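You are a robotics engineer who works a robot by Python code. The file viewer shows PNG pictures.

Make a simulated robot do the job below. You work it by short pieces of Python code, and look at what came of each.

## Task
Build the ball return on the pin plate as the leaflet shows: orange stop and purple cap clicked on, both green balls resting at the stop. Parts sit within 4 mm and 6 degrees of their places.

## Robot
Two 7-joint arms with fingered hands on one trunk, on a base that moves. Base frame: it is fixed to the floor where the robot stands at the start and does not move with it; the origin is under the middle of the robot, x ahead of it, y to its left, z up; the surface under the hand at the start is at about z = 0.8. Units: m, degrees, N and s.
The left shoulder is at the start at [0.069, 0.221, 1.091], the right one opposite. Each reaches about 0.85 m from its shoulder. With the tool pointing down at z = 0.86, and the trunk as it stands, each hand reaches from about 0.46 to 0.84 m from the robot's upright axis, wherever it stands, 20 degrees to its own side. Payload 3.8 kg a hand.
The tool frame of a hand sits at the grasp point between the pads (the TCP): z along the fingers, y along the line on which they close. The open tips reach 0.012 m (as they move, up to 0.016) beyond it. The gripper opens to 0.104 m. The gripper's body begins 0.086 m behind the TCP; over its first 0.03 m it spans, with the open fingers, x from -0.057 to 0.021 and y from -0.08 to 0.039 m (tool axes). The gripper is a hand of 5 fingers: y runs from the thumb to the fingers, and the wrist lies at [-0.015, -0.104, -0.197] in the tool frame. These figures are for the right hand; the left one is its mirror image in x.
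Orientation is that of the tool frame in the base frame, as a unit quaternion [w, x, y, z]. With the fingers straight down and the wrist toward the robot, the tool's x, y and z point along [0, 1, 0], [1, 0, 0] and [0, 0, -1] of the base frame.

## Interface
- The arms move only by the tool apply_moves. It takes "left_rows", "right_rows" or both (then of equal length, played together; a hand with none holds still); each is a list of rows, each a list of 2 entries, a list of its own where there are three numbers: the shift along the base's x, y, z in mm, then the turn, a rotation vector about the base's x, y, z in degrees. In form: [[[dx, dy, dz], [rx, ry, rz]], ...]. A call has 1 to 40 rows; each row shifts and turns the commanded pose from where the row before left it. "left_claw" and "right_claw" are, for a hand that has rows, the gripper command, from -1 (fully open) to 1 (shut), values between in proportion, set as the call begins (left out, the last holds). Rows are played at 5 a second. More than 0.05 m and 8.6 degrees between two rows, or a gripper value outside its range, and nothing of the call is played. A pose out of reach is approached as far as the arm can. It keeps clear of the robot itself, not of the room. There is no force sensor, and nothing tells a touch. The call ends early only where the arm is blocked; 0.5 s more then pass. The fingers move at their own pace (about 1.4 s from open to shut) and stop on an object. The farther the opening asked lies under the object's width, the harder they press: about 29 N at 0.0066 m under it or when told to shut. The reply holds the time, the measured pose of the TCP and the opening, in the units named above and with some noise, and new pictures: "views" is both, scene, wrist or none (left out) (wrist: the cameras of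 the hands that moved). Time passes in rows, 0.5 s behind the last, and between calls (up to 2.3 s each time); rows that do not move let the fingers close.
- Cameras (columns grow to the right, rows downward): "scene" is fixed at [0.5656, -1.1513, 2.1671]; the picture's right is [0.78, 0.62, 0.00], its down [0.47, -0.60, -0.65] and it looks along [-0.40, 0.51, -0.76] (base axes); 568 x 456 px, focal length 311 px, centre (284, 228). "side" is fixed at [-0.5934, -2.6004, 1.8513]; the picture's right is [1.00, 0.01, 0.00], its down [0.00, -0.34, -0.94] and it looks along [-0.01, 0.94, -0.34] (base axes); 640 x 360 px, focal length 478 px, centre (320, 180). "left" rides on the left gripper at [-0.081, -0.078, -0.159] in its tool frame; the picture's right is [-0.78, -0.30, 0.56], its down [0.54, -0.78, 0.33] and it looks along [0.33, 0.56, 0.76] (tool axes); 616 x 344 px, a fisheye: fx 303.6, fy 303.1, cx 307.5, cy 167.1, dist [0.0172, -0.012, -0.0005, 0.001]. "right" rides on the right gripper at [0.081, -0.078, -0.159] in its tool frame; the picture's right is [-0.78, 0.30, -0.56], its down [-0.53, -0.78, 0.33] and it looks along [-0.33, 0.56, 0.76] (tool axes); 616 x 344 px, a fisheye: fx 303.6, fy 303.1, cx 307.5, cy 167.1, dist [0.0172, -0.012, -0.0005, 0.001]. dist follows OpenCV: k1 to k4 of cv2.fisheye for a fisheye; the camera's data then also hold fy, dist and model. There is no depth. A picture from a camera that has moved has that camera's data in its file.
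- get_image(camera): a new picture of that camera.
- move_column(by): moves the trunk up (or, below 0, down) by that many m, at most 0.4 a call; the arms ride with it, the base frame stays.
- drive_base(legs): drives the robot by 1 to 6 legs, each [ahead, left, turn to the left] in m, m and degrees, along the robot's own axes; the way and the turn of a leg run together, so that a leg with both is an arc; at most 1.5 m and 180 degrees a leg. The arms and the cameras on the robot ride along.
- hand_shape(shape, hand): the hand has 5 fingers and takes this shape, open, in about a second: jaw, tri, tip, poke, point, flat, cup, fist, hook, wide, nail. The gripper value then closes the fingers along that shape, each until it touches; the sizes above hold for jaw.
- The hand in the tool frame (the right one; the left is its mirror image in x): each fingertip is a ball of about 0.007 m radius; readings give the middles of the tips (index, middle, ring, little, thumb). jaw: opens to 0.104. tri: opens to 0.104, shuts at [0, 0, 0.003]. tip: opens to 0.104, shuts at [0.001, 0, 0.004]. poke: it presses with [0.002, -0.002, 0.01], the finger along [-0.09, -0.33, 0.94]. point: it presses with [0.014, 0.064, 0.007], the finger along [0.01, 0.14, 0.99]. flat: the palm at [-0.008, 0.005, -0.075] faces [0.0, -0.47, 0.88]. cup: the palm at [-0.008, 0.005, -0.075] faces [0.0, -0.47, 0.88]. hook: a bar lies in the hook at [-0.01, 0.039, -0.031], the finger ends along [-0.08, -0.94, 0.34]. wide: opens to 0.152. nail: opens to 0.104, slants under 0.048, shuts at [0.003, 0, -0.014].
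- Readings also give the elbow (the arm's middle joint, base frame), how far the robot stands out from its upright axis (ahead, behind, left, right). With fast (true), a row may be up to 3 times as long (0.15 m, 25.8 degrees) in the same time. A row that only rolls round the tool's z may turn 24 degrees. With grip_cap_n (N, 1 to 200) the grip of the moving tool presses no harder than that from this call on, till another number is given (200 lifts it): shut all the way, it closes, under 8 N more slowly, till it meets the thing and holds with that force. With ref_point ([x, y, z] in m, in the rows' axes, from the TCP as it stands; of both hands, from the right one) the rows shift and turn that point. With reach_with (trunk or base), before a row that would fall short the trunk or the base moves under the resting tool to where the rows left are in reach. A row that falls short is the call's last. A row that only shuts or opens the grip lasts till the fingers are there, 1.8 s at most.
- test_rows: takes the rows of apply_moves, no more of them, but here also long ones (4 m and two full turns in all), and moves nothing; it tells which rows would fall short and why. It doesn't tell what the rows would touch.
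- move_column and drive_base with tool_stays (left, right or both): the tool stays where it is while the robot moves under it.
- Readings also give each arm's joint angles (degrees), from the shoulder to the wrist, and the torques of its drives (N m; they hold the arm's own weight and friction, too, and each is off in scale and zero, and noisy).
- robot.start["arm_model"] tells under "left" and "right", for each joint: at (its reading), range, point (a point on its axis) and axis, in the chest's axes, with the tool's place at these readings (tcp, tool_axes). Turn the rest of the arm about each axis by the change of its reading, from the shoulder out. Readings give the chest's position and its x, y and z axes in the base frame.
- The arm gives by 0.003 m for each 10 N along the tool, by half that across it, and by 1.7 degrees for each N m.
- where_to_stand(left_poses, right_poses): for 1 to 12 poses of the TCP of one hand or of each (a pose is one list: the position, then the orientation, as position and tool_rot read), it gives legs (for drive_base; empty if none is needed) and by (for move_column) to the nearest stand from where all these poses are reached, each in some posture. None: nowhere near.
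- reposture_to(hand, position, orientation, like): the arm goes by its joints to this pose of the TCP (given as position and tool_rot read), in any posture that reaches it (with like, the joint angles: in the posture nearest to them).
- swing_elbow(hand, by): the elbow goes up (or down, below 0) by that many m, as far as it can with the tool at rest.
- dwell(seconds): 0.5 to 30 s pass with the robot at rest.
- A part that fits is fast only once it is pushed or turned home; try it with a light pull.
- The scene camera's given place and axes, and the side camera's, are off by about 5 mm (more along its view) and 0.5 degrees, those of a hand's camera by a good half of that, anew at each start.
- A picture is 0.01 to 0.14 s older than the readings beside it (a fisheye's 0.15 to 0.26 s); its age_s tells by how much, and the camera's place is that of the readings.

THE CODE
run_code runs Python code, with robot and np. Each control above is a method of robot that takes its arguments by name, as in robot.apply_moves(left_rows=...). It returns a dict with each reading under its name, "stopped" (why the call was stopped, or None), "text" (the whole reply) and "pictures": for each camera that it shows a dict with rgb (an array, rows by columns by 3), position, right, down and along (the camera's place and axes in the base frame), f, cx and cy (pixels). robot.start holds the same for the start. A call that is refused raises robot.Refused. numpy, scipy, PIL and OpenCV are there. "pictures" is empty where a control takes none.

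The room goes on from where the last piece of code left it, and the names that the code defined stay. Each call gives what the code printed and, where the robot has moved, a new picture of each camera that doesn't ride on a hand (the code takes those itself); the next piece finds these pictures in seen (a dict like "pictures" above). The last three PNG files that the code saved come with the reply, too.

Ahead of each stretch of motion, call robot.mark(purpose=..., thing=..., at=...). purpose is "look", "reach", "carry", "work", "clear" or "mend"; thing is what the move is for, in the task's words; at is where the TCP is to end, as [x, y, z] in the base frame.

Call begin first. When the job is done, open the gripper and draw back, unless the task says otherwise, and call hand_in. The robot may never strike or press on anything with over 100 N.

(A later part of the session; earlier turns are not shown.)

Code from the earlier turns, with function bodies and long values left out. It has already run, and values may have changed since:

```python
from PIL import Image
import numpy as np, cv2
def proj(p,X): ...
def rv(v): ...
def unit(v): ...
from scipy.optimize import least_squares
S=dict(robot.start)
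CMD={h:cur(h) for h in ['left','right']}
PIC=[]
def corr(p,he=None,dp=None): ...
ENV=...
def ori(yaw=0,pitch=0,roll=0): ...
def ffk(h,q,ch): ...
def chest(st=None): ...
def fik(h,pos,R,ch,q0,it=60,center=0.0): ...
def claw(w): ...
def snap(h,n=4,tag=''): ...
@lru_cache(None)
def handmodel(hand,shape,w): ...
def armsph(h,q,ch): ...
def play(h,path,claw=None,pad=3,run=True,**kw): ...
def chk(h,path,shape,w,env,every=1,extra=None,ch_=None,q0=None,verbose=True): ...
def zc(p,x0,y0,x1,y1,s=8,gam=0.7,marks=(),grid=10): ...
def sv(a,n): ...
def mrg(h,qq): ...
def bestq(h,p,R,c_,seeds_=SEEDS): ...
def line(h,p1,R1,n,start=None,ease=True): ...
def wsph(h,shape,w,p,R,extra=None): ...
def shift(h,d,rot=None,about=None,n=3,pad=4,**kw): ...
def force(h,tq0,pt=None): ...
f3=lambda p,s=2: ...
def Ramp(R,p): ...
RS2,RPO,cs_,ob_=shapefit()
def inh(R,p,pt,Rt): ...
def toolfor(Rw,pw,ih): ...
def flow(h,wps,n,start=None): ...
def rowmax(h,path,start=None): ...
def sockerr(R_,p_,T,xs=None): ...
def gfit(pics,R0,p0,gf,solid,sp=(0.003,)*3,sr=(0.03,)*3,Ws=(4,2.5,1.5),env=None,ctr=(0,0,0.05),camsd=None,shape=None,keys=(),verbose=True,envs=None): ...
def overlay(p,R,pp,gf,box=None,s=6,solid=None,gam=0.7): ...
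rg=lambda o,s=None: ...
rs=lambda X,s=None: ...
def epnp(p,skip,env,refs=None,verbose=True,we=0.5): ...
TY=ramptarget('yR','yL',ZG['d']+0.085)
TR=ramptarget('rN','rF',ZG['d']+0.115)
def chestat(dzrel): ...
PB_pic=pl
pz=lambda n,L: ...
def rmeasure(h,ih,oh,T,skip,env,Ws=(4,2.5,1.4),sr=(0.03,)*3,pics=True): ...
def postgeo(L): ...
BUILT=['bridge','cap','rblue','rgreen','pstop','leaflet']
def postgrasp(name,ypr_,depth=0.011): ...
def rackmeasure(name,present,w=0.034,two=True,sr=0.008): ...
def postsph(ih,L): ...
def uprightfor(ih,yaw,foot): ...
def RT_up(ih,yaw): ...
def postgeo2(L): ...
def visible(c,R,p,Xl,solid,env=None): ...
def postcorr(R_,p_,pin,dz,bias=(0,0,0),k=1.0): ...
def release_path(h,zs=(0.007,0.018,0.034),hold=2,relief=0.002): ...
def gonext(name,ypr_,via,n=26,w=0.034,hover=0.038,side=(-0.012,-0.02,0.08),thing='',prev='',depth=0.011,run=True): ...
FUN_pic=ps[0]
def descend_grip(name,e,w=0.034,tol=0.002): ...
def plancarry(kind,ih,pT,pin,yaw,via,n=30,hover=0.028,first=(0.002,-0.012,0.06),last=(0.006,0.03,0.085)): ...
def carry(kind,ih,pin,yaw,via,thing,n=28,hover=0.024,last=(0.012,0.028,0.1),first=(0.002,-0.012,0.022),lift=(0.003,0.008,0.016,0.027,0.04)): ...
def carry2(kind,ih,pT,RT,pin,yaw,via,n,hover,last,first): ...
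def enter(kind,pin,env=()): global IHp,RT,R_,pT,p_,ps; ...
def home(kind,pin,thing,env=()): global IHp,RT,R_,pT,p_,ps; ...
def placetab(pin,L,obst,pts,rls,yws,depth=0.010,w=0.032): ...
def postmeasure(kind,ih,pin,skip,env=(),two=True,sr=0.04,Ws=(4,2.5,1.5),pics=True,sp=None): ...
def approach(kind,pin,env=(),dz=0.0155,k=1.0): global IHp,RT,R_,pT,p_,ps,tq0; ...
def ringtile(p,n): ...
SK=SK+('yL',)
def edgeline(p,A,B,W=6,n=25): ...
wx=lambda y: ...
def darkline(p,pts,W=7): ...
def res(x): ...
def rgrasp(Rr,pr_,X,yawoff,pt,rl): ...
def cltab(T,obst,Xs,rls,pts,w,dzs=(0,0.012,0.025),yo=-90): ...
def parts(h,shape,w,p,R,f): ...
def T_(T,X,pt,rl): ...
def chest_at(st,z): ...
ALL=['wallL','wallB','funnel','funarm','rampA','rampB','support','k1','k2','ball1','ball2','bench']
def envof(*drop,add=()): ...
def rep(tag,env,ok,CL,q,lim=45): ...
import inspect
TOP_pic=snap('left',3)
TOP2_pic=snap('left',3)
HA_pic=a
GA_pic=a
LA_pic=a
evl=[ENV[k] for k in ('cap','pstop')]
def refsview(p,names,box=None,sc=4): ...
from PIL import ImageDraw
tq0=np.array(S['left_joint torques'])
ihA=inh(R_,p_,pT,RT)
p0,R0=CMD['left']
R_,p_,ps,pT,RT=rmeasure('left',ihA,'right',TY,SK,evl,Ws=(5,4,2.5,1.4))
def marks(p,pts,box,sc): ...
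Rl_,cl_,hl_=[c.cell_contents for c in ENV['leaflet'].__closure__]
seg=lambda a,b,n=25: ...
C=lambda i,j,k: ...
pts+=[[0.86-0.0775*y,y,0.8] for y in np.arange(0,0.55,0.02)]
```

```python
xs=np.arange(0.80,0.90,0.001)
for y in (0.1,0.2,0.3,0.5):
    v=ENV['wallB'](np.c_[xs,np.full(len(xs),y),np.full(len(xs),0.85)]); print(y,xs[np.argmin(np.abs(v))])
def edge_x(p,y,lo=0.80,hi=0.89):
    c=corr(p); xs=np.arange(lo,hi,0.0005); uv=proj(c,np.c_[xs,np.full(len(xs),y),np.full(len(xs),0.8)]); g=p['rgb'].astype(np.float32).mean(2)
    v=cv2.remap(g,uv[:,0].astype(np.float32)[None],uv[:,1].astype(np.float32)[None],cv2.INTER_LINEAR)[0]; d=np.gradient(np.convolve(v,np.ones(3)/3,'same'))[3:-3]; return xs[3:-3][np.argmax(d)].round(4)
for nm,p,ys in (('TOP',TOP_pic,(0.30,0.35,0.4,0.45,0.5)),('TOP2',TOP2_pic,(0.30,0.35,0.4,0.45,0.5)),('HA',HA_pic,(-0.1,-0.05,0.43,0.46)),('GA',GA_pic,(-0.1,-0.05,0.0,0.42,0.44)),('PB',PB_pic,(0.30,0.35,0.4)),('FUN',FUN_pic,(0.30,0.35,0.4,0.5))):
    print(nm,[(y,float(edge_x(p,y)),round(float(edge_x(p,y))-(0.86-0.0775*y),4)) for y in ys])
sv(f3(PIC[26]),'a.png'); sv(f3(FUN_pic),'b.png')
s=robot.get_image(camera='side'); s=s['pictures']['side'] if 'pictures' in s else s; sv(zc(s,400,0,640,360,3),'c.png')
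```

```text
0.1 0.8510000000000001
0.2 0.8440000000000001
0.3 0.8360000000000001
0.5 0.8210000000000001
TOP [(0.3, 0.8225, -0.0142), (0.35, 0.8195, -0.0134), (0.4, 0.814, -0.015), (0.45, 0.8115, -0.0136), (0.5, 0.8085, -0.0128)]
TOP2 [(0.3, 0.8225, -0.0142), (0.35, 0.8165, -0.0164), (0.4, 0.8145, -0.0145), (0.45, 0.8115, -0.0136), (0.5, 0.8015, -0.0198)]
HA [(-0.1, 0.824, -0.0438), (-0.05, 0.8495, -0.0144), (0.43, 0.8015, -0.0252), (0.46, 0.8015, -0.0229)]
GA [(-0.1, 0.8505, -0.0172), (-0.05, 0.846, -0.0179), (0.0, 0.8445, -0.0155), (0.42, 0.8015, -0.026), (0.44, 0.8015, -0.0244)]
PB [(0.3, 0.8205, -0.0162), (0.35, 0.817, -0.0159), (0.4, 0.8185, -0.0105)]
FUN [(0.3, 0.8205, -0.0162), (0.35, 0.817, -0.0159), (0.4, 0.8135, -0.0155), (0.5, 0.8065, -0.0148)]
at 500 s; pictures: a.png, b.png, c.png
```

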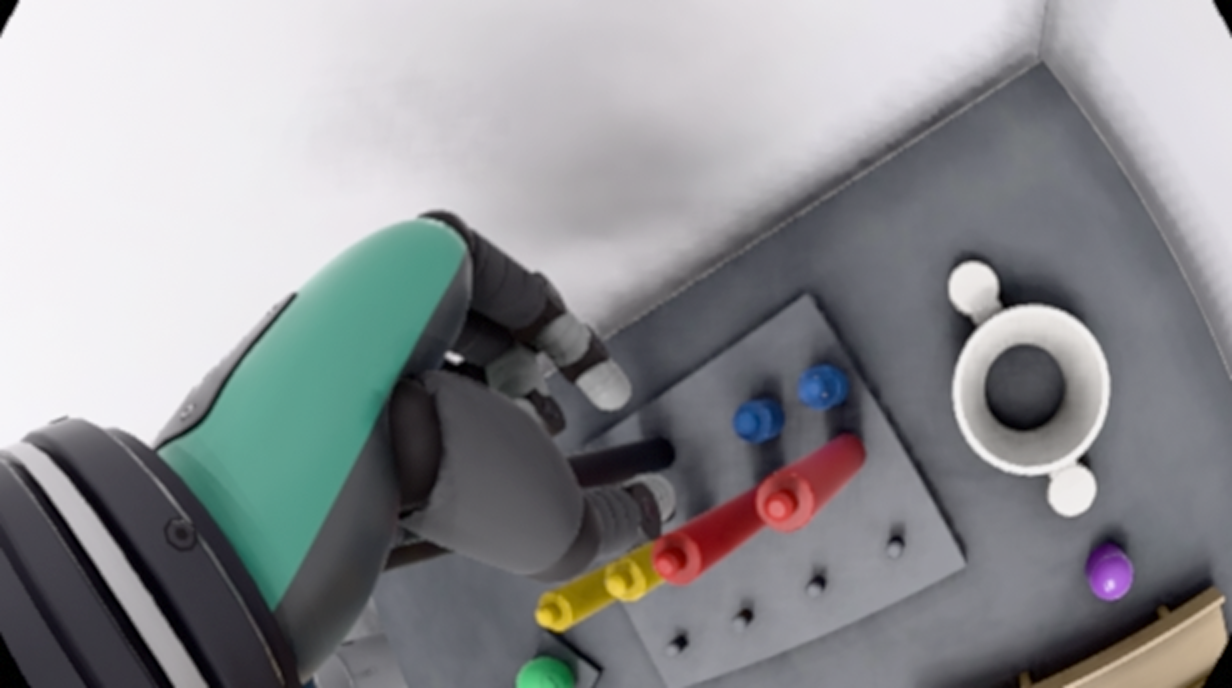

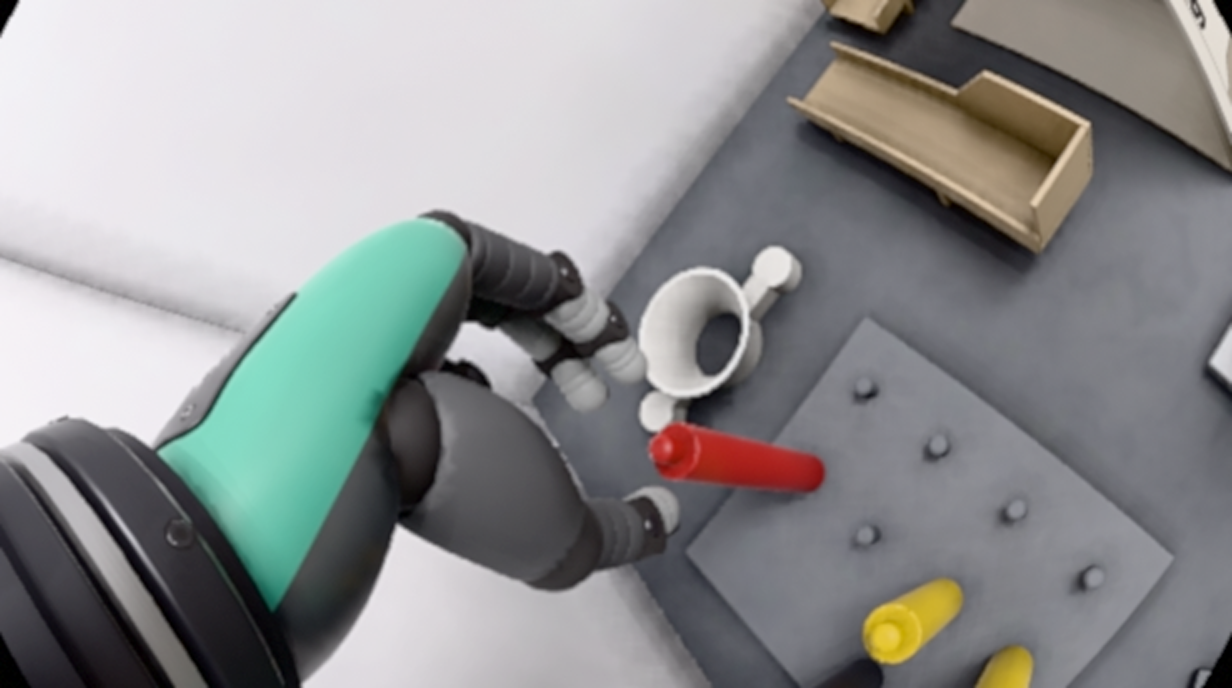

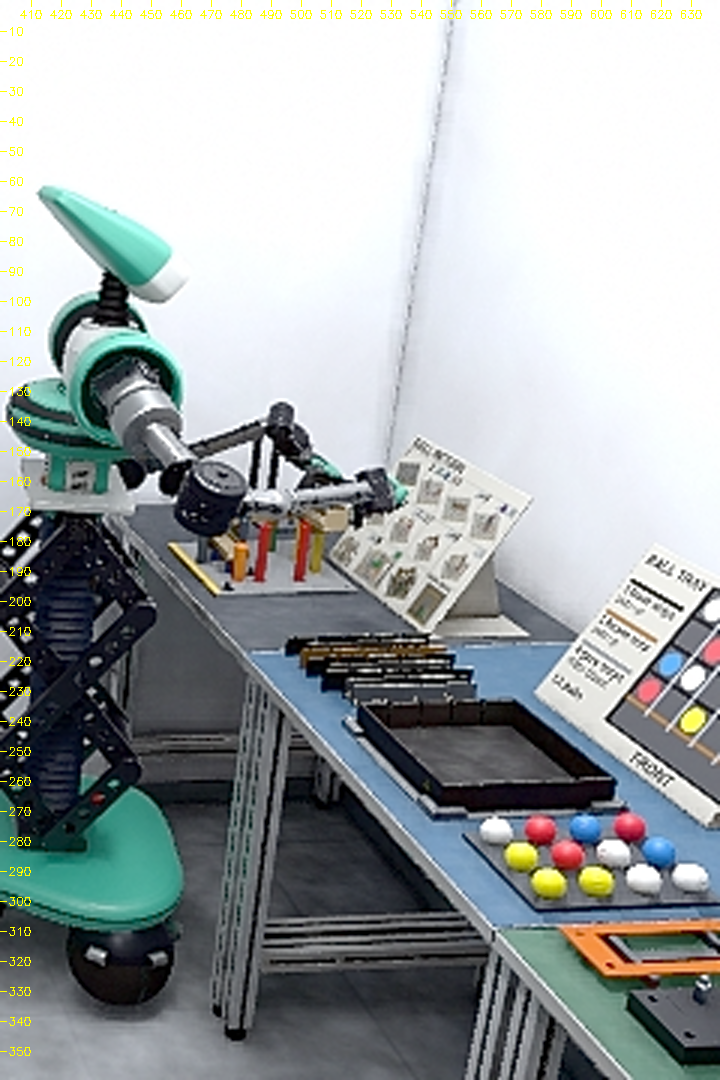

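```python
sv(zc(FUN_pic,0,110,130,180,7),'a.png'); sv(zc(PIC[26],495,0,550,45,14),'b.png')
cand=[]
for i,p in enumerate(PIC):
    if p.get('hand') not in('left','right'): continue
    uv=proj(corr(p),np.array([[0.815,0.66,0.85],[0.815,0.66,1.0]]))
    if np.all((uv[:,0]>10)&(uv[:,0]<606)&(uv[:,1]>5)&(uv[:,1]<340)): cand.append(i)
print(len(cand))
last=None
for i in cand:
    p=PIC[i]
    if last is None or np.linalg.norm(p['position']-last)>0.06: print(i,p['hand'],p['t'],p['position'].round(3),proj(corr(p),np.array([[0.815,0.66,0.85],[0.815,0.66,1.0]])).round().tolist()); last=p['position']
    if i>150: break
```

```text
189
2 left 4.8 [0.312 0.395 1.231] [[243.0, 110.0], [190.0, 76.0]]
3 left 8.6 [0.313 0.394 1.44 ] [[297.0, 147.0], [260.0, 122.0]]
5 left 13.9 [0.386 0.345 1.44 ] [[276.0, 212.0], [234.0, 197.0]]
7 left 27.1 [0.444 0.358 1.08 ] [[229.0, 287.0], [140.0, 287.0]]
8 left 29.0 [0.437 0.364 0.99 ] [[176.0, 281.0], [79.0, 276.0]]
11 left 35.3 [0.291 0.176 1.006] [[156.0, 303.0], [90.0, 301.0]]
18 left 43.7 [0.496 0.34  1.016] [[211.0, 261.0], [112.0, 258.0]]
31 left 79.7 [0.274 0.015 1.013] [[76.0, 83.0], [24.0, 69.0]]
34 left 91.5 [0.576 0.462 1.133] [[198.0, 120.0], [110.0, 66.0]]
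35 left 93.6 [0.58  0.457 1.037] [[147.0, 88.0], [33.0, 23.0]]
37 left 99.2 [0.582 0.455 1.12 ] [[194.0, 116.0], [100.0, 64.0]]
41 left 114.7 [0.439 0.303 1.212] [[264.0, 287.0], [205.0, 249.0]]
42 right 119.0 [ 0.422 -0.345  1.101] [[305.0, 84.0], [345.0, 74.0]]
43 right 136.9 [ 0.638 -0.294  0.941] [[303.0, 24.0], [351.0, 20.0]]
44 right 141.2 [ 0.691 -0.2    0.915] [[306.0, 71.0], [359.0, 68.0]]
51 right 160.0 [ 0.695 -0.181  0.852] [[367.0, 42.0], [421.0, 49.0]]
60 right 182.0 [ 0.737 -0.196  0.995] [[117.0, 145.0], [81.0, 106.0]]
61 right 185.3 [ 0.727 -0.124  0.969] [[106.0, 75.0], [80.0, 21.0]]
64 right 197.5 [ 0.553 -0.26   1.211] [[206.0, 303.0], [183.0, 264.0]]
66 right 207.6 [ 0.411 -0.149  1.156] [[393.0, 169.0], [361.0, 133.0]]
69 right 218.3 [0.13  0.089 0.995] [[429.0, 10.0], [482.0, 10.0]]
70 left 218.3 [0.394 0.32  1.262] [[143.0, 219.0], [89.0, 184.0]]
71 right 218.8 [0.13  0.089 0.995] [[428.0, 9.0], [481.0, 10.0]]
72 left 218.8 [0.394 0.32  1.262] [[142.0, 218.0], [89.0, 184.0]]
73 right 220.5 [0.132 0.086 0.981] [[430.0, 8.0], [484.0, 9.0]]
74 left 220.5 [0.394 0.32  1.262] [[142.0, 218.0], [89.0, 184.0]]
75 right 223.0 [0.134 0.087 0.968] [[436.0, 6.0], [489.0, 7.0]]
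76 left 223.0 [0.395 0.32  1.262] [[142.0, 218.0], [88.0, 184.0]]
77 right 223.0 [0.134 0.087 0.968] [[436.0, 6.0], [489.0, 7.0]]
78 left 223.0 [0.395 0.32  1.262] [[142.0, 218.0], [88.0, 184.0]]
79 right 226.2 [ 0.162 -0.073  0.975] [[415.0, 54.0], [457.0, 33.0]]
81 left 227.2 [0.394 0.32  1.262] [[142.0, 218.0], [89.0, 184.0]]
82 right 230.1 [ 0.11  -0.1    0.921] [[429.0, 92.0], [473.0, 91.0]]
85 left 235.0 [0.394 0.32  1.262] [[142.0, 218.0], [89.0, 184.0]]
87 right 239.4 [ 0.307 -0.092  0.986] [[221.0, 191.0], [259.0, 224.0]]
91 left 253.2 [0.182 0.066 1.045] [[67.0, 328.0], [14.0, 311.0]]
108 left 266.3 [0.371 0.336 1.27 ] [[115.0, 238.0], [58.0, 213.0]]
127 right 301.7 [0.224 0.088 1.137] [[485.0, 173.0], [534.0, 153.0]]
128 left 301.7 [0.37  0.334 1.27 ] [[118.0, 238.0], [61.0, 212.0]]
129 right 301.7 [0.224 0.088 1.137] [[485.0, 173.0], [534.0, 153.0]]
130 left 301.7 [0.37  0.334 1.27 ] [[118.0, 238.0], [61.0, 212.0]]
131 right 304.5 [0.224 0.089 1.088] [[497.0, 171.0], [547.0, 151.0]]
132 left 304.5 [0.37  0.334 1.27 ] [[118.0, 238.0], [61.0, 212.0]]
133 right 305.8 [0.23  0.088 1.086] [[506.0, 176.0], [556.0, 156.0]]
134 left 305.8 [0.37  0.334 1.27 ] [[118.0, 238.0], [61.0, 212.0]]
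135 right 307.3 [0.23  0.088 1.078] [[507.0, 173.0], [558.0, 152.0]]
136 left 307.3 [0.37  0.334 1.27 ] [[118.0, 238.0], [61.0, 212.0]]
137 right 309.0 [0.228 0.09  1.07 ] [[509.0, 173.0], [560.0, 152.0]]
138 left 309.0 [0.37  0.335 1.27 ] [[117.0, 238.0], [60.0, 212.0]]
142 left 314.7 [0.462 0.233 1.269] [[102.0, 327.0], [39.0, 317.0]]
143 left 320.6 [0.499 0.281 1.132] [[155.0, 239.0], [80.0, 205.0]]
144 left 324.7 [0.627 0.298 1.02 ] [[131.0, 250.0], [26.0, 215.0]]
147 left 332.0 [0.508 0.277 1.116] [[174.0, 229.0], [95.0, 202.0]]
149 left 341.9 [0.184 0.155 1.117] [[99.0, 302.0], [44.0, 289.0]]
at 500 s; pictures: a.png, b.png
```

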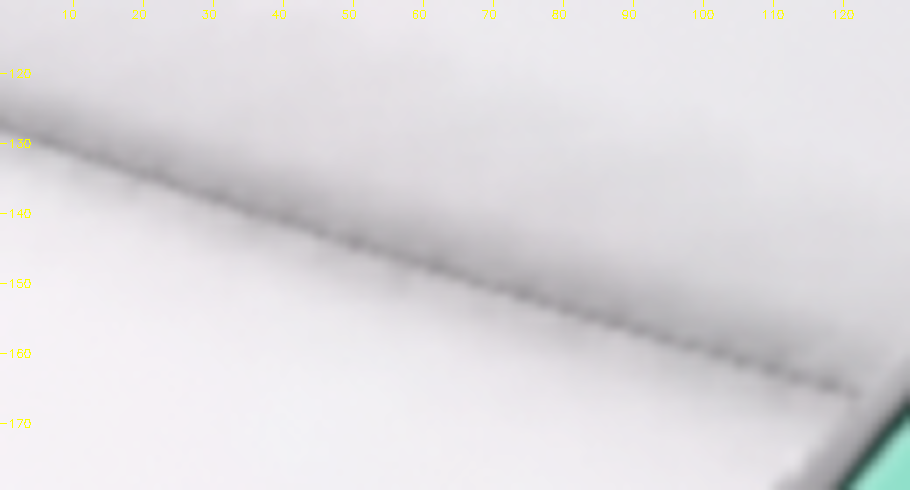

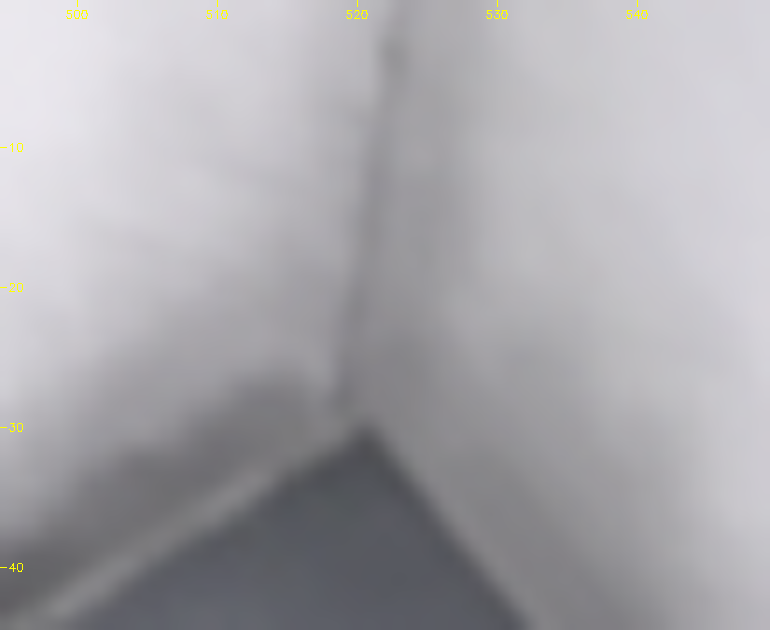

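```python
def cornerray(p,c0=(0.815,0.665),zs=np.arange(0.9,1.15,0.01)):
    c=corr(p); d=np.array(c0)-c['position'][:2]; D=np.linalg.norm(d); n=np.array([-d[1],d[0]])/D; off=np.arange(-0.03,0.03,0.0005); g=p['rgb'].astype(np.float32).mean(2); rows=[]
    for z in zs:
        uv=proj(c,np.c_[np.array(c0)+off[:,None]*n,np.full(len(off),z)])
        if uv[:,0].min()<3 or uv[:,0].max()>612 or uv[:,1].min()<3 or uv[:,1].max()>340: continue
        v=cv2.remap(g,uv[:,0].astype(np.float32)[None],uv[:,1].astype(np.float32)[None],cv2.INTER_LINEAR)[0]
        if v.min()>120: rows.append(v)
    if len(rows)<6: return None
    v=np.mean(rows,0); from scipy.ndimage import gaussian_filter1d as gf1
    s=gf1(v,1.5)-gf1(v,8); k=np.argmin(s[8:-8])+8
    return c['position'][:2],np.array(c0)+off[k]*n,D,s[k],len(rows)
L_=[]; last=None
for i in cand:
    p=PIC[i]
    if last is not None and np.linalg.norm(p['position']-last)<0.04: continue
    last=p['position']; o=cornerray(p)
    if o and o[3]<-2: L_.append((i,)+o)
def cres(x): return [np.cross(unit(np.r_[o[2]-o[1],0]),np.r_[x-o[1],0])[2]/o[3]*300 for o in L_]
s=least_squares(cres,[0.815,0.665],loss='soft_l1'); print(len(L_),s.x,'wall - model mm',(s.x[0]-(0.86-0.0775*s.x[1]))*1000,np.round(s.fun,1),np.sqrt(np.diag(np.linalg.inv(s.jac.T@s.jac)))*1000)
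print([int(np.degrees(np.arctan2(*(o[2]-o[1])[::-1]))) for o in L_])
```

```text
51 [0.817  0.6403] wall - model mm 6.6419748022019665 [-0.3 -0.6 -0.8  0.6 -0.7 -1.5 -1.6 -1.7 -0.1  0.   0.   0.6  0.3 -0.9  0.3 -0.5 -0.5  0.3  0.6  0.7  0.6  0.6  0.2  0.9  0.8  1.   0.5  0.9  0.2  1.   0.2  0.2  0.2
  0.  -0.5  0.6 -0.1 -0.3  0.3 -0.3  0.2 -0.5  0.3 -0.1 -0.1  0.2 -0.1  0.2 -0.1  0.3  0.3] [1.4281 1.5274]
[48, 36, 37, 37, 68, 84, 83, 73, 49, 60, 60, 38, 60, 38, 60, 38, 38, 60, 60, 60, 60, 60, 38, 60, 38, 60, 38, 60, 38, 60, 60, 60, 60, 60, 55, 60, 55, 55, 60, 55, 60, 55, 60, 55, 55, 60, 55, 60, 55, 60, 55]
at 500 s; pictures: none, as the robot has not moved
```

```python
RB_,pB_=RPO['B']; stn=tuple(S['robot x, y, heading'])
def cl_(p,R,w,keys):
    A=wsph('left','tri',w,p,R); return {k:int(round(1000*(ENV[k](A[:,:3])-A[:,3]).min())) for k in keys}
nB=RB_@np.array([0,1,0])
for X in (0.105,0.115,0.125):
  for rl in (-16,-21,-26,-31):
    for pt in (-3,0,3):
      pg,Rg=rgrasp(RB_,pB_,X,-90,pt,rl); sag=(X-0.079)*1000*0.088
      Rs_=RB_@rv([0,-sag,0]); c=pB_+RB_@[X,0,0.024]; ih=inh(Rs_,c-Rs_@[X,0,0.024],pg,Rg); pp,Rp=toolfor(TR[0],TR[1],ih)
      c1=cl_(pg+nB*0.004,Rg,0.062,('leaflet','support','wallB','bench','rampB')); c2=cl_(pp,Rp,0.046,('ryel','pyR','prF','leaflet')); c3=cl_(pp,Rp,0.058,('ryel',))
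      b=bestq('left',pg,Rg,chest_at(stn,1.08)); b2=bestq('left',pp,Rp,chest_at(stn,1.15))
      if c1['leaflet']>-3: print(X,rl,pt,c1,c2,c3,int(b[0]) if b else None,int(b2[0]) if b2 else None)
```

```text
0.105 -16 -3 {'leaflet': -2, 'support': 23, 'wallB': 2, 'bench': 11, 'rampB': 4} {'ryel': 13, 'pyR': 88, 'prF': 31, 'leaflet': 165} {'ryel': 13} 32 33
0.105 -21 -3 {'leaflet': 6, 'support': 31, 'wallB': 2, 'bench': 10, 'rampB': 4} {'ryel': 7, 'pyR': 83, 'prF': 31, 'leaflet': 161} {'ryel': 7} 32 31
0.105 -21 0 {'leaflet': -1, 'support': 22, 'wallB': 4, 'bench': 12, 'rampB': 4} {'ryel': 8, 'pyR': 83, 'prF': 32, 'leaflet': 161} {'ryel': 8} 39 32
0.105 -26 -3 {'leaflet': 6, 'support': 41, 'wallB': 2, 'bench': 10, 'rampB': 4} {'ryel': 2, 'pyR': 79, 'prF': 29, 'leaflet': 155} {'ryel': 2} 31 29
0.105 -26 0 {'leaflet': -1, 'support': 34, 'wallB': 4, 'bench': 12, 'rampB': 4} {'ryel': 3, 'pyR': 78, 'prF': 29, 'leaflet': 156} {'ryel': 3} 38 29
0.105 -31 -3 {'leaflet': 6, 'support': 46, 'wallB': 2, 'bench': 9, 'rampB': 4} {'ryel': -3, 'pyR': 74, 'prF': 25, 'leaflet': 148} {'ryel': -3} 30 27
0.105 -31 0 {'leaflet': -1, 'support': 46, 'wallB': 4, 'bench': 11, 'rampB': 4} {'ryel': -3, 'pyR': 74, 'prF': 25, 'leaflet': 146} {'ryel': -3} 37 27
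0.115 -16 -3 {'leaflet': 7, 'support': 26, 'wallB': 2, 'bench': 11, 'rampB': 4} {'ryel': 9, 'pyR': 81, 'prF': 25, 'leaflet': 156} {'ryel': 9} 32 32
0.115 -16 0 {'leaflet': 0, 'support': 17, 'wallB': 4, 'bench': 13, 'rampB': 4} {'ryel': 10, 'pyR': 80, 'prF': 26, 'leaflet': 156} {'ryel': 10} 39 33
0.115 -21 -3 {'leaflet': 6, 'support': 36, 'wallB': 2, 'bench': 10, 'rampB': 4} {'ryel': 4, 'pyR': 78, 'prF': 25, 'leaflet': 151} {'ryel': 4} 32 30
0.115 -21 0 {'leaflet': -1, 'support': 29, 'wallB': 4, 'bench': 12, 'rampB': 4} {'ryel': 5, 'pyR': 78, 'prF': 26, 'leaflet': 152} {'ryel': 5} 39 31
0.115 -26 -3 {'leaflet': 6, 'support': 48, 'wallB': 2, 'bench': 9, 'rampB': 4} {'ryel': -1, 'pyR': 74, 'prF': 25, 'leaflet': 145} {'ryel': -1} 31 28
0.115 -26 0 {'leaflet': -1, 'support': 42, 'wallB': 4, 'bench': 11, 'rampB': 4} {'ryel': 0, 'pyR': 74, 'prF': 26, 'leaflet': 146} {'ryel': 0} 38 28
0.115 -31 -3 {'leaflet': 6, 'support': 55, 'wallB': 2, 'bench': 8, 'rampB': 4} {'ryel': -5, 'pyR': 70, 'prF': 24, 'leaflet': 136} {'ryel': -5} 29 26
0.115 -31 0 {'leaflet': -1, 'support': 54, 'wallB': 4, 'bench': 10, 'rampB': 4} {'ryel': -5, 'pyR': 69, 'prF': 25, 'leaflet': 134} {'ryel': -5} 36 26
0.125 -16 -3 {'leaflet': 8, 'support': 31, 'wallB': 2, 'bench': 10, 'rampB': 4} {'ryel': 7, 'pyR': 72, 'prF': 21, 'leaflet': 146} {'ryel': 7} 32 31
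0.125 -16 0 {'leaflet': 1, 'support': 22, 'wallB': 4, 'bench': 12, 'rampB': 4} {'ryel': 8, 'pyR': 71, 'prF': 22, 'leaflet': 146} {'ryel': 8} 39 32
0.125 -21 -3 {'leaflet': 7, 'support': 43, 'wallB': 2, 'bench': 9, 'rampB': 4} {'ryel': 3, 'pyR': 72, 'prF': 21, 'leaflet': 141} {'ryel': 3} 31 29
0.125 -21 0 {'leaflet': 0, 'support': 37, 'wallB': 4, 'bench': 11, 'rampB': 4} {'ryel': 3, 'pyR': 71, 'prF': 22, 'leaflet': 142} {'ryel': 3} 39 30
0.125 -26 -3 {'leaflet': 6, 'support': 56, 'wallB': 2, 'bench': 8, 'rampB': 4} {'ryel': -2, 'pyR': 70, 'prF': 20, 'leaflet': 135} {'ryel': -2} 30 27
0.125 -26 0 {'leaflet': -1, 'support': 51, 'wallB': 4, 'bench': 10, 'rampB': 4} {'ryel': -2, 'pyR': 70, 'prF': 21, 'leaflet': 135} {'ryel': -2} 37 28
0.125 -31 -3 {'leaflet': 7, 'support': 64, 'wallB': 2, 'bench': 7, 'rampB': 4} {'ryel': -6, 'pyR': 66, 'prF': 20, 'leaflet': 124} {'ryel': -6} 29 25
0.125 -31 0 {'leaflet': 0, 'support': 63, 'wallB': 4, 'bench': 9, 'rampB': 4} {'ryel': -6, 'pyR': 66, 'prF': 21, 'leaflet': 123} {'ryel': -6} 36 25
at 500 s; pictures: none, as the robot has not moved
```

```python
XB,rlB,ptB=0.107,-20,-2.5
pgB,RgB=rgrasp(RB_,pB_,XB,-90,ptB,rlB); dB=RB_[:,0]; pgBb=pgB+nB*0.004
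A=wsph('left','tri',0.062,pgBb,RgB); d=ENV['leaflet'](A[:,:3])-A[:,3]; hm=handmodel('left','tri',0.062)
for i in np.argsort(d)[:6]: print(hm[i].round(3),int(d[i]*1000))
rp=release_path('left',zs=(0.008,0.02,0.036),hold=2,relief=0.003); p0,R0=CMD['left']
dzc=-0.185; hv=(np.array([0.70,0.345,0.875]),ori(0,0,-14))
path1=rp+flow('left',[(rp[-1][0]+[0.005,0.015,0.045],R0),(np.array([0.57,0.30,1.045]),ori(-5,0,0)),(hv[0]-[0,0,dzc],hv[1])],18,start=rp[-1]); print(rowmax('left',path1))
envP=envof(); ok,CL,q1=chk('left',path1,'tri',0.062,envP,verbose=False); rep('path1',envP,ok,CL,q1); print(CL[:,list(envP).index('ryel')].round(3),CL[:,list(envP).index('leaflet')].round(3))
qq=q1
for k in np.linspace(0,1,6)[1:]:
    ok,CL,qq=chk('left',[(hv[0]-[0,0,dzc*(1-k)],hv[1])],'tri',0.062,envP,verbose=False,ch_=chestat(dzc*k),q0=qq); rep('col',envP,ok,CL,qq)
c5=chestat(dzc); P1=pgBb+dB*0.095+[0,0,0.003]
path2=flow('left',[(P1+dB*0.015+nB*0.02+[0,0,0.01],RgB),(P1,RgB)],8,start=hv)
ok,CL,qq=chk('left',path2,'tri',0.062,envP,verbose=False,ch_=c5,q0=qq); rep('p1',envP,ok,CL,qq)
ok,CL,qq=chk('left',line('left',pgBb,RgB,10,start=(P1,RgB),ease=False),'tri',0.062,envP,verbose=True,ch_=c5,q0=qq)
A=armsph('left',qq,c5); print('arm-leaflet',(ENV['leaflet'](A[:,:3])-A[:,3]).min())
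print(play('left',path1,run=False)['text'][:80])
```

```text
[-0.088 -0.089 -0.174  0.022] 4
[-0.075 -0.088 -0.173  0.021] 9
[ 0.015 -0.104 -0.197  0.036] 11
[ 0.015 -0.096 -0.186  0.037] 13
[-0.062 -0.087 -0.172  0.02 ] 14
[-0.084 -0.082 -0.165  0.022] 15
(np.float64(0.0299), np.float64(2.5))
path1 True [ 62.  21.   5.  51.  26. -78.  -7.] m36 {'pyR': 37, 'pyL': 44, 'ryel': 5}
[0.005 0.005 0.006 0.009 0.018 0.025 0.038 0.054 0.068 0.083 0.093 0.1   0.109 0.123 0.138 0.152 0.167 0.182 0.197 0.208 0.212 0.218 0.224] [0.077 0.077 0.079 0.085 0.093 0.098 0.104 0.11  0.11  0.107 0.1   0.09  0.081 0.076 0.074 0.073 0.075 0.079 0.085 0.091 0.096 0.102 0.104]
col True [ 62.  21.   6.  54.  26. -80.  -6.] m35 {}
col True [ 61.  22.   6.  59.  27. -82.  -5.] m33 {}
col True [ 61.  22.   7.  63.  27. -84.  -4.] m31 {}
col True [ 61.  23.   8.  68.  28. -86.  -3.] m29 {'rblue': 20, 'rgreen': 25}
col True [ 61.  23.   9.  71.  28. -88.  -3.] m27 {'ball1': 32, 'ball2': 5, 'rblue': 1, 'rgreen': 1}
p1 True [ 78.  17.   5.  35.  24. -69.  -3.] m32 {'wallB': 2, 'rampB': 17, 'ball1': 32, 'ball2': 6, 'bench': 14, 'rblue': -6, 'rgreen': -6, 'leaflet': 21}
0 True [ 78.  16.   5.  36.  24. -69.  -1.] [0.778  0.2884 0.8297] {'wallB': 2, 'rampB': 9, 'bench': 14, 'rblue': 27, 'rgreen': 22, 'leaflet': 14}
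1 True [ 77.  15.   4.  37.  24. -69.  -0.] [0.7786 0.2789 0.8294] {'wallB': 2, 'rampB': 4, 'bench': 13, 'rblue': 24, 'rgreen': 18, 'leaflet': 8}
2 True [ 77.  15.   4.  38.  23. -69.   1.] [0.7793 0.2694 0.8291] {'wallB': 2, 'rampB': 4, 'bench': 13, 'rblue': 21, 'rgreen': 15, 'leaflet': 5}
3 True [ 77.  14.   3.  39.  23. -69.   2.] [0.7799 0.26   0.8288] {'wallB': 2, 'rampB': 4, 'bench': 13, 'rblue': 18, 'rgreen': 13, 'leaflet': 4}
4 True [ 77.  13.   3.  39.  22. -69.   3.] [0.7806 0.2505 0.8285] {'wallB': 2, 'rampB': 4, 'bench': 12, 'rblue': 17, 'rgreen': 8, 'leaflet': 4}
5 True [ 76.  12.   3.  40.  22. -69.   4.] [0.7812 0.241  0.8282] {'wallB': 3, 'rampB': 4, 'bench': 12, 'bridge': 29, 'rblue': 15, 'rgreen': 4, 'leaflet': 5}
6 True [ 76.  11.   2.  40.  21. -69.   5.] [0.7819 0.2315 0.8279] {'wallB': 3, 'rampB': 4, 'bench': 12, 'bridge': 25, 'rblue': 14, 'rgreen': 0, 'leaflet': 5}
7 True [ 76.  11.   2.  40.  21. -68.   6.] [0.7825 0.222  0.8276] {'wallB': 3, 'rampB': 4, 'bench': 11, 'bridge': 21, 'cap': 28, 'rblue': 14, 'rgreen': -3, 'leaflet': 5}
8 True [ 76.  10.   1.  40.  20. -68.   7.] [0.7831 0.2126 0.8273] {'wallB': 3, 'rampB': 4, 'bench': 11, 'bridge': 17, 'cap': 24, 'rblue': 14, 'rgreen': -4, 'leaflet': 5, 'ryel': 28}
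9 True [ 76.   9.   1.  40.  20. -68.   7.] [0.7838 0.2031 0.827 ] {'wallB': 3, 'rampB': 4, 'support': 28, 'bench': 11, 'bridge': 14, 'cap': 21, 'rblue': 15, 'rgreen': -5, 'leaflet': 5, 'ryel': 24}
arm-leaflet 0.005114620443767115
every row is in reach
left fingertips at the last pose, as now bent (base frame)
at 500 s; pictures: scene, side
```

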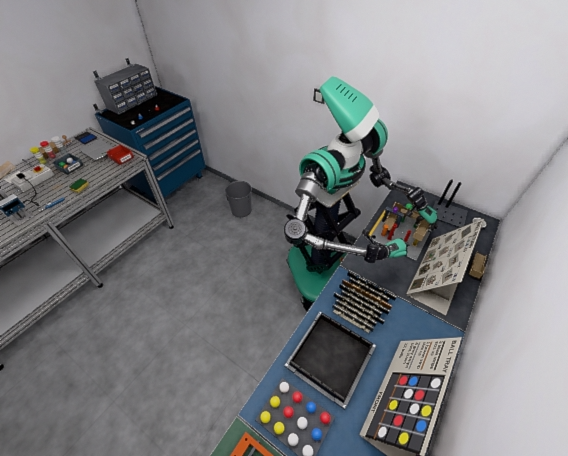

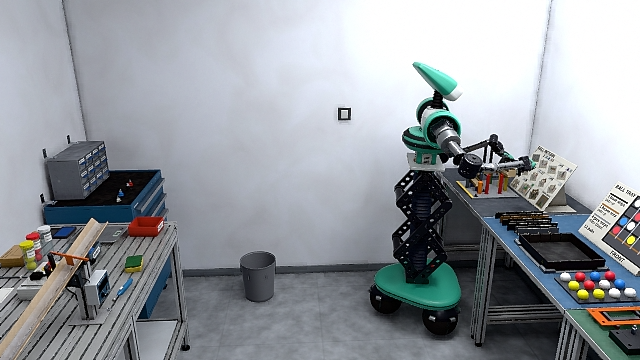

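```python
def selfmotion(h,p,R,c_,q0,steps=40,dq=4):
    out=[]
    for sg in (1,-1):
        q=np.array(q0,float); prev=None; L=[]
        for i in range(steps):
            o=fik(h,p,R,c_,q)
            if not o[1]: break
            q=o[0]; L.append(q.copy()); pp,r,P,A=ffk(h,q,c_); J=np.vstack([np.cross(A,pp-P).T,A.T]); n=np.linalg.svd(J)[2][-1]
            n=n*np.sign(n@prev) if prev is not None else n*np.sign(n[2])*sg
            prev=n; q=q+n*dq
            if mrg(h,q)<1.5: break
        out=L[::-1] if sg==1 else out+L[1:]
    return out
def armcl(h,q,c_,env):
    A=armsph(h,q,c_); return {k:int(round(1000*(f(A[:,:3])-A[:,3]).min())) for k,f in env.items()}
for z in (1.06,1.09,1.11,1.125):
    c_=chest_at(stn,z); print('z',z)
    o=fik('left',pgBb,RgB,c_,qq)
    if not o[1]: print(' no'); continue
    for q in selfmotion('left',pgBb,RgB,c_,o[0],dq=6)[::4]:
        ac=armcl('left',q,c_,envP); print('  ',q.round(),'m%d'%mrg('left',q),'elbow',ffk('left',q,c_)[2][3].round(3),{k:v for k,v in ac.items() if v<45})
```

```text
z 1.06
   [ 118.   -5.  142.   43. -105.  -44.  -26.] m4 elbow [0.374 0.204 1.101] {'leaflet': 4}
   [114.  -9. 127.  43. -89. -49. -27.] m13 elbow [0.374 0.187 1.083] {'leaflet': 4}
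   [108. -13. 110.  43. -74. -55. -26.] m10 elbow [0.373 0.175 1.061] {'leaflet': 4}
   [101. -14.  93.  43. -59. -60. -23.] m9 elbow [0.372 0.17  1.036] {'bridge': 43, 'cap': 34, 'leaflet': 4}
   [ 95. -13.  76.  43. -45. -65. -19.] m9 elbow [0.37  0.173 1.011] {'bridge': 19, 'cap': 14, 'leaflet': 3, 'ryel': 44}
   [ 88. -11.  59.  43. -31. -69. -14.] m12 elbow [0.368 0.183 0.987] {'bridge': -2, 'cap': 3, 'rgreen': 19, 'leaflet': 3, 'ryel': 28}
   [ 83.  -6.  42.  43. -17. -71.  -8.] m16 elbow [0.365 0.2   0.967] {'bridge': -10, 'cap': 5, 'rblue': 22, 'rgreen': 0, 'leaflet': 3, 'pyL': 28, 'ryel': 11}
   [ 79.  -1.  25.  43.  -3. -72.  -2.] m22 elbow [0.363 0.222 0.953] {'bridge': -9, 'cap': 2, 'rblue': 4, 'rgreen': -5, 'leaflet': 4, 'pyL': 23, 'ryel': -1}
   [ 77.   6.   9.  43.  12. -72.   5.] m29 elbow [0.361 0.248 0.946] {'bridge': -5, 'cap': 11, 'rblue': 0, 'rgreen': -11, 'leaflet': 5, 'pyL': 35, 'ryel': 5}
   [ 77.  13.  -7.  43.  27. -70.  11.] m35 elbow [0.359 0.275 0.948] {'bridge': 15, 'cap': 30, 'rblue': 0, 'rgreen': -13, 'leaflet': 6, 'ryel': 26}
   [ 79.  20. -24.  43.  41. -66.  17.] m41 elbow [0.358 0.3   0.957] {'bridge': 41, 'rblue': 6, 'rgreen': -4, 'leaflet': 7}
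   [ 83.  25. -41.  43.  55. -62.  21.] m41 elbow [0.358 0.32  0.973] {'rblue': 24, 'rgreen': 16, 'leaflet': 8}
   [ 88.  29. -59.  43.  69. -57.  24.] m41 elbow [0.358 0.334 0.993] {'rgreen': 41, 'leaflet': 7}
   [ 95.  31. -76.  43.  83. -52.  26.] m41 elbow [0.359 0.342 1.015] {'leaflet': 7}
   [102.  32. -94.  43.  97. -46.  26.] m41 elbow [0.36  0.343 1.038] {'leaflet': 7}
   [ 108.   31. -110.   43.  112.  -41.   24.] m36 elbow [0.362 0.339 1.059] {'leaflet': 7}
   [ 114.   28. -126.   43.  128.  -37.   20.] m20 elbow [0.364 0.33  1.079] {'leaflet': 8}
   [ 118.   25. -140.   43.  145.  -34.   14.] m6 elbow [0.366 0.318 1.094] {'leaflet': 7}
z 1.09
   [ 111.   -2.  145.   36. -108.  -42.  -23.] m2 elbow [0.371 0.219 1.104] {'leaflet': 3}
   [108.  -6. 129.  36. -92. -46. -24.] m17 elbow [0.371 0.205 1.09 ] {'leaflet': 3}
   [103.  -9. 112.  36. -76. -51. -24.] m14 elbow [0.369 0.195 1.073] {'leaflet': 4}
   [ 98. -10.  95.  36. -61. -56. -21.] m12 elbow [0.367 0.19  1.054] {'leaflet': 4}
   [ 92. -10.  78.  36. -46. -60. -18.] m13 elbow [0.365 0.191 1.034] {'bridge': 41, 'cap': 30, 'leaflet': 4}
   [ 86.  -8.  61.  36. -32. -63. -13.] m15 elbow [0.362 0.199 1.015] {'bridge': 26, 'cap': 19, 'rgreen': 44, 'leaflet': 3}
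   [ 82.  -4.  43.  36. -17. -65.  -8.] m18 elbow [0.36  0.212 0.999] {'bridge': 22, 'cap': 19, 'rblue': 39, 'rgreen': 28, 'leaflet': 3, 'ryel': 35}
   [ 78.   1.  26.  36.  -2. -66.  -3.] m23 elbow [0.357 0.229 0.987] {'bridge': 25, 'cap': 19, 'rblue': 28, 'rgreen': 18, 'leaflet': 4, 'ryel': 25}
   [ 77.   6.  10.  36.  12. -66.   3.] m29 elbow [0.355 0.25  0.982] {'bridge': 22, 'cap': 20, 'rblue': 28, 'rgreen': 10, 'leaflet': 4, 'ryel': 27}
   [ 77.  12.  -7.  36.  27. -64.   9.] m34 elbow [0.354 0.271 0.983] {'bridge': 31, 'cap': 31, 'rblue': 27, 'rgreen': 9, 'leaflet': 5, 'ryel': 40}
   [ 78.  18. -25.  36.  42. -61.  13.] m34 elbow [0.354 0.29  0.99 ] {'rblue': 29, 'rgreen': 22, 'leaflet': 6}
   [ 82.  22. -42.  36.  57. -57.  17.] m34 elbow [0.354 0.306 1.003] {'rblue': 40, 'rgreen': 38, 'leaflet': 8}
   [ 86.  26. -60.  36.  71. -53.  20.] m34 elbow [0.355 0.317 1.019] {'leaflet': 9}
   [ 92.  28. -77.  36.  85. -48.  21.] m34 elbow [0.357 0.323 1.036] {'leaflet': 8}
   [ 97.  28. -94.  36. 100. -44.  21.] m34 elbow [0.359 0.324 1.054] {'leaflet': 8}
   [ 103.   27. -111.   36.  116.  -40.   19.] m34 elbow [0.361 0.321 1.071] {'leaflet': 8}
   [ 107.   25. -126.   36.  133.  -36.   15.] m20 elbow [0.363 0.313 1.086] {'leaflet': 7}
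   [ 111.   22. -141.   36.  151.  -34.    9.] m6 elbow [0.365 0.303 1.098] {'leaflet': 5}
z 1.11
   [ 104.    0.  143.   27. -109.  -42.  -19.] m4 elbow [0.366 0.232 1.093] {'leaflet': 3}
   [101.  -3. 126.  27. -92. -46. -20.] m20 elbow [0.365 0.223 1.084] {'leaflet': 3}
   [ 97.  -4. 110.  27. -76. -49. -19.] m18 elbow [0.364 0.218 1.073] {'leaflet': 3}
   [ 93.  -5.  93.  27. -60. -53. -17.] m17 elbow [0.362 0.215 1.061] {'leaflet': 3}
   [ 89.  -5.  75.  27. -45. -56. -14.] m18 elbow [0.36  0.217 1.048] {'leaflet': 3}
   [ 85.  -3.  58.  27. -29. -58. -11.] m19 elbow [0.358 0.222 1.036] {'cap': 44, 'leaflet': 3}
   [ 82.  -0.  40.  27. -14. -59.  -7.] m22 elbow [0.356 0.231 1.027] {'leaflet': 3}
   [ 79.   3.  23.  27.   1. -60.  -2.] m24 elbow [0.355 0.243 1.02 ] {'rgreen': 39, 'leaflet': 3}
   [ 78.   8.   6.  27.  17. -59.   2.] m24 elbow [0.354 0.256 1.018] {'cap': 44, 'rgreen': 33, 'leaflet': 4}
   [ 79.  12. -12.  27.  32. -58.   7.] m24 elbow [0.353 0.269 1.019] {'rgreen': 34, 'leaflet': 5}
   [ 80.  16. -29.  27.  47. -55.  10.] m24 elbow [0.353 0.281 1.025] {'rgreen': 42, 'leaflet': 6}
   [ 83.  19. -47.  27.  62. -52.  13.] m24 elbow [0.354 0.29  1.033] {'leaflet': 7}
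   [ 86.  22. -64.  27.  78. -49.  14.] m24 elbow [0.355 0.296 1.044] {'leaflet': 7}
   [ 91.  23. -82.  27.  93. -45.  15.] m24 elbow [0.356 0.3   1.055] {'leaflet': 7}
   [ 95.  23. -99.  27. 109. -42.  14.] m24 elbow [0.358 0.299 1.067] {'leaflet': 7}
   [  98.   22. -115.   27.  126.  -39.   11.] m24 elbow [0.36  0.296 1.077] {'leaflet': 6}
   [ 102.   20. -131.   27.  144.  -37.    8.] m16 elbow [0.362 0.291 1.086] {'leaflet': 5}
   [ 104.   17. -145.   27.  161.  -35.    3.] m1 elbow [0.363 0.283 1.094] {'leaflet': 4}
z 1.125
 no
at 500 s; pictures: none, as the robot has not moved
```

```python
XB,rlB,ptB=0.110,-20.5,-2.5
pgB,RgB=rgrasp(RB_,pB_,XB,-90,ptB,rlB); pgBb=pgB+nB*0.004
dzc=-0.165; hv=(np.array([0.725,0.345,0.872]),ori(2,-1,-17))
path1=rp+flow('left',[(rp[-1][0]+[0.005,0.015,0.045],R0),(np.array([0.58,0.30,1.03]),ori(0,0,-2)),(hv[0]-[0,0,dzc],hv[1])],18,start=rp[-1]); print(rowmax('left',path1))
envP=envof(); ok,CL,q1=chk('left',path1,'tri',0.062,envP,verbose=False); rep('path1',envP,ok,CL,q1); print(CL[:,list(envP).index('leaflet')].min())
sm=selfmotion('left',*path1[-1],chest(),q1,dq=6)
el0=ffk('left',q1,chest())[2][3]; print(el0)
for q in sm[::3]:
    if -90<q[2]<10: print(q.round(),(ffk('left',q,chest())[2][3]-el0).round(3))
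qs=min(sm,key=lambda q:abs(q[2]+55)); qq=qs
for k in np.linspace(0,1,4)[1:]:
    ok,CL,qq=chk('left',[(hv[0]-[0,0,dzc*(1-k)],hv[1])],'tri',0.062,envP,verbose=False,ch_=chestat(dzc*k),q0=qq); rep('col',envP,ok,CL,qq)
c5=chestat(dzc); P1=pgBb+dB*0.09+[0,0,0.003]
path2=flow('left',[(P1+dB*0.015+nB*0.015+[0,0,0.01],RgB),(P1,RgB)],8,start=hv)
ok,CL,qq=chk('left',path2,'tri',0.062,envP,verbose=False,ch_=c5,q0=qq); rep('p1',envP,ok,CL,qq)
ok,CL,qq=chk('left',line('left',pgBb,RgB,6,start=(P1,RgB),ease=False),'tri',0.062,envP,verbose=True,ch_=c5,q0=qq)
```

```text
(np.float64(0.0315), np.float64(2.6))
path1 True [ 71.  20.   5.  31.  26. -69.  -9.] m28 {'pyR': 37, 'pyL': 44, 'ryel': 5}
0.06595852449532522
[0.3054 0.3269 1.1885]
[ 72.  19.   9.  31.  22. -69. -10.] [ 0.001 -0.004  0.   ]
[ 71.  23.  -4.  31.  33. -68.  -7.] [-0.002  0.008  0.001]
[ 72.  26. -17.  31.  45. -66.  -4.] [-0.005  0.019  0.005]
[ 74.  30. -30.  31.  56. -63.  -2.] [-0.007  0.029  0.011]
[ 76.  33. -43.  31.  68. -60.  -1.] [-0.009  0.037  0.019]
[ 79.  35. -56.  31.  79. -58.   0.] [-0.01   0.043  0.029]
[ 83.  36. -69.  31.  90. -55.   1.] [-0.011  0.048  0.039]
[ 87.  37. -83.  31. 101. -52.   0.] [-0.011  0.05   0.049]
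col True [ 79.  40. -56.  41.  78. -58.   6.] m39 {}
col True [ 79.  45. -55.  50.  77. -59.  10.] m47 {}
col True [ 80.  50. -54.  58.  77. -59.  14.] m55 {}
p1 True [ 86.  30. -55.  28.  78. -54.   5.] m26 {'wallB': 2, 'rampB': 15, 'bench': 14, 'leaflet': 20}
0 True [ 85.  30. -55.  30.  76. -54.   8.] [0.7785 0.2809 0.8293] {'wallB': 2, 'rampB': 5, 'bench': 13, 'leaflet': 10}
1 True [ 85.  29. -56.  32.  75. -53.  10.] [0.7795 0.266  0.8288] {'wallB': 2, 'rampB': 4, 'bench': 13, 'leaflet': 5}
2 True [ 85.  28. -57.  33.  74. -53.  13.] [0.7805 0.251  0.8283] {'wallB': 3, 'rampB': 4, 'bench': 12, 'leaflet': 4}
3 True [ 85.  27. -58.  34.  73. -53.  15.] [0.7815 0.236  0.8278] {'wallB': 3, 'rampB': 4, 'bench': 12, 'leaflet': 5}
4 True [ 85.  26. -58.  34.  72. -52.  17.] [0.7826 0.2211 0.8273] {'wallB': 3, 'rampB': 4, 'bench': 11, 'leaflet': 5}
5 True [ 85.  25. -59.  35.  71. -52.  19.] [0.7836 0.2061 0.8268] {'wallB': 3, 'rampB': 4, 'bench': 11, 'leaflet': 5}
at 500 s; pictures: none, as the robot has not moved
```

```python
robot.mark(purpose='clear',thing='ramp',at=[float(v) for v in rp[-1][0]])
r=play('left',rp,claw=claw(0.062),pad=0)
robot.mark(purpose='reach',thing='ramp',at=[float(v) for v in pgBb])
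r=play('left',path1[len(rp):],pad=1)
b=snap('right',3); epnp(b,SK,[ENV['cap'],ENV['pstop'],ENV['ryel']])
Ry_,py_,ob,_=gfit([b],*TY,rg,rs,sp=(0.002,0.002,0.002),sr=(0.015,0.015,0.015),Ws=(2,1.3),envs=[[ENV['prF']]],ctr=(0.105,0,0.025)); sockerr(Ry_,py_,TY)
sv(overlay(b,*TY,rg,solid=rs),'a.png'); a=snap('left',3); sv(f3(a),'b.png'); B0_pic=a
```

```text
left t 501.5 pos [0.4744 0.1533 0.9559] err mm [-0.6  1.9  0.3] rot err [-0.2  0.3 -0. ] w 0.0623 q [18.7, 13.7, -23.7, 116.5, -8.1, -99.5, 26.0] elbow [0.1437, 0.2968, 0.9886] tq [11.08, -1.54, 3.26, 7.04, -0.4, 0.68, 0.11] stopped None
left t 505.7 pos [0.7229 0.3472 1.037 ] err mm [-2.1  2.2  0. ] rot err [0.  0.4 0.2] w 0.0617 q [71.7, 20.5, 4.8, 30.6, 25.3, -69.1, -9.2] elbow [0.3047, 0.328, 1.1887] tq [19.4, 0.78, 1.2, 8.25, 0.39, 0.75, 0.09] stopped None
   epnp right ['kO'] [221, 177, 193, 74, 80, 46, 10] [ 0.67 -1.    0.13 -0.29  0.12 -0.02] res 0.34
  fit n [372] rms 0.63 d mm [ 0.3  2.8 -0.8] deg [-0.24 -0.25 -0.  ] sd [0.5 1.1 0.6] [0.14 0.36 0.17] []
  socket errors mm [[0.4, 2.7, -0.6], [0.4, 2.7, -1.0]] rot deg (base) [-0.24 -0.25 -0.  ]
at 506 s; pictures: scene, side, a.png, b.png
```

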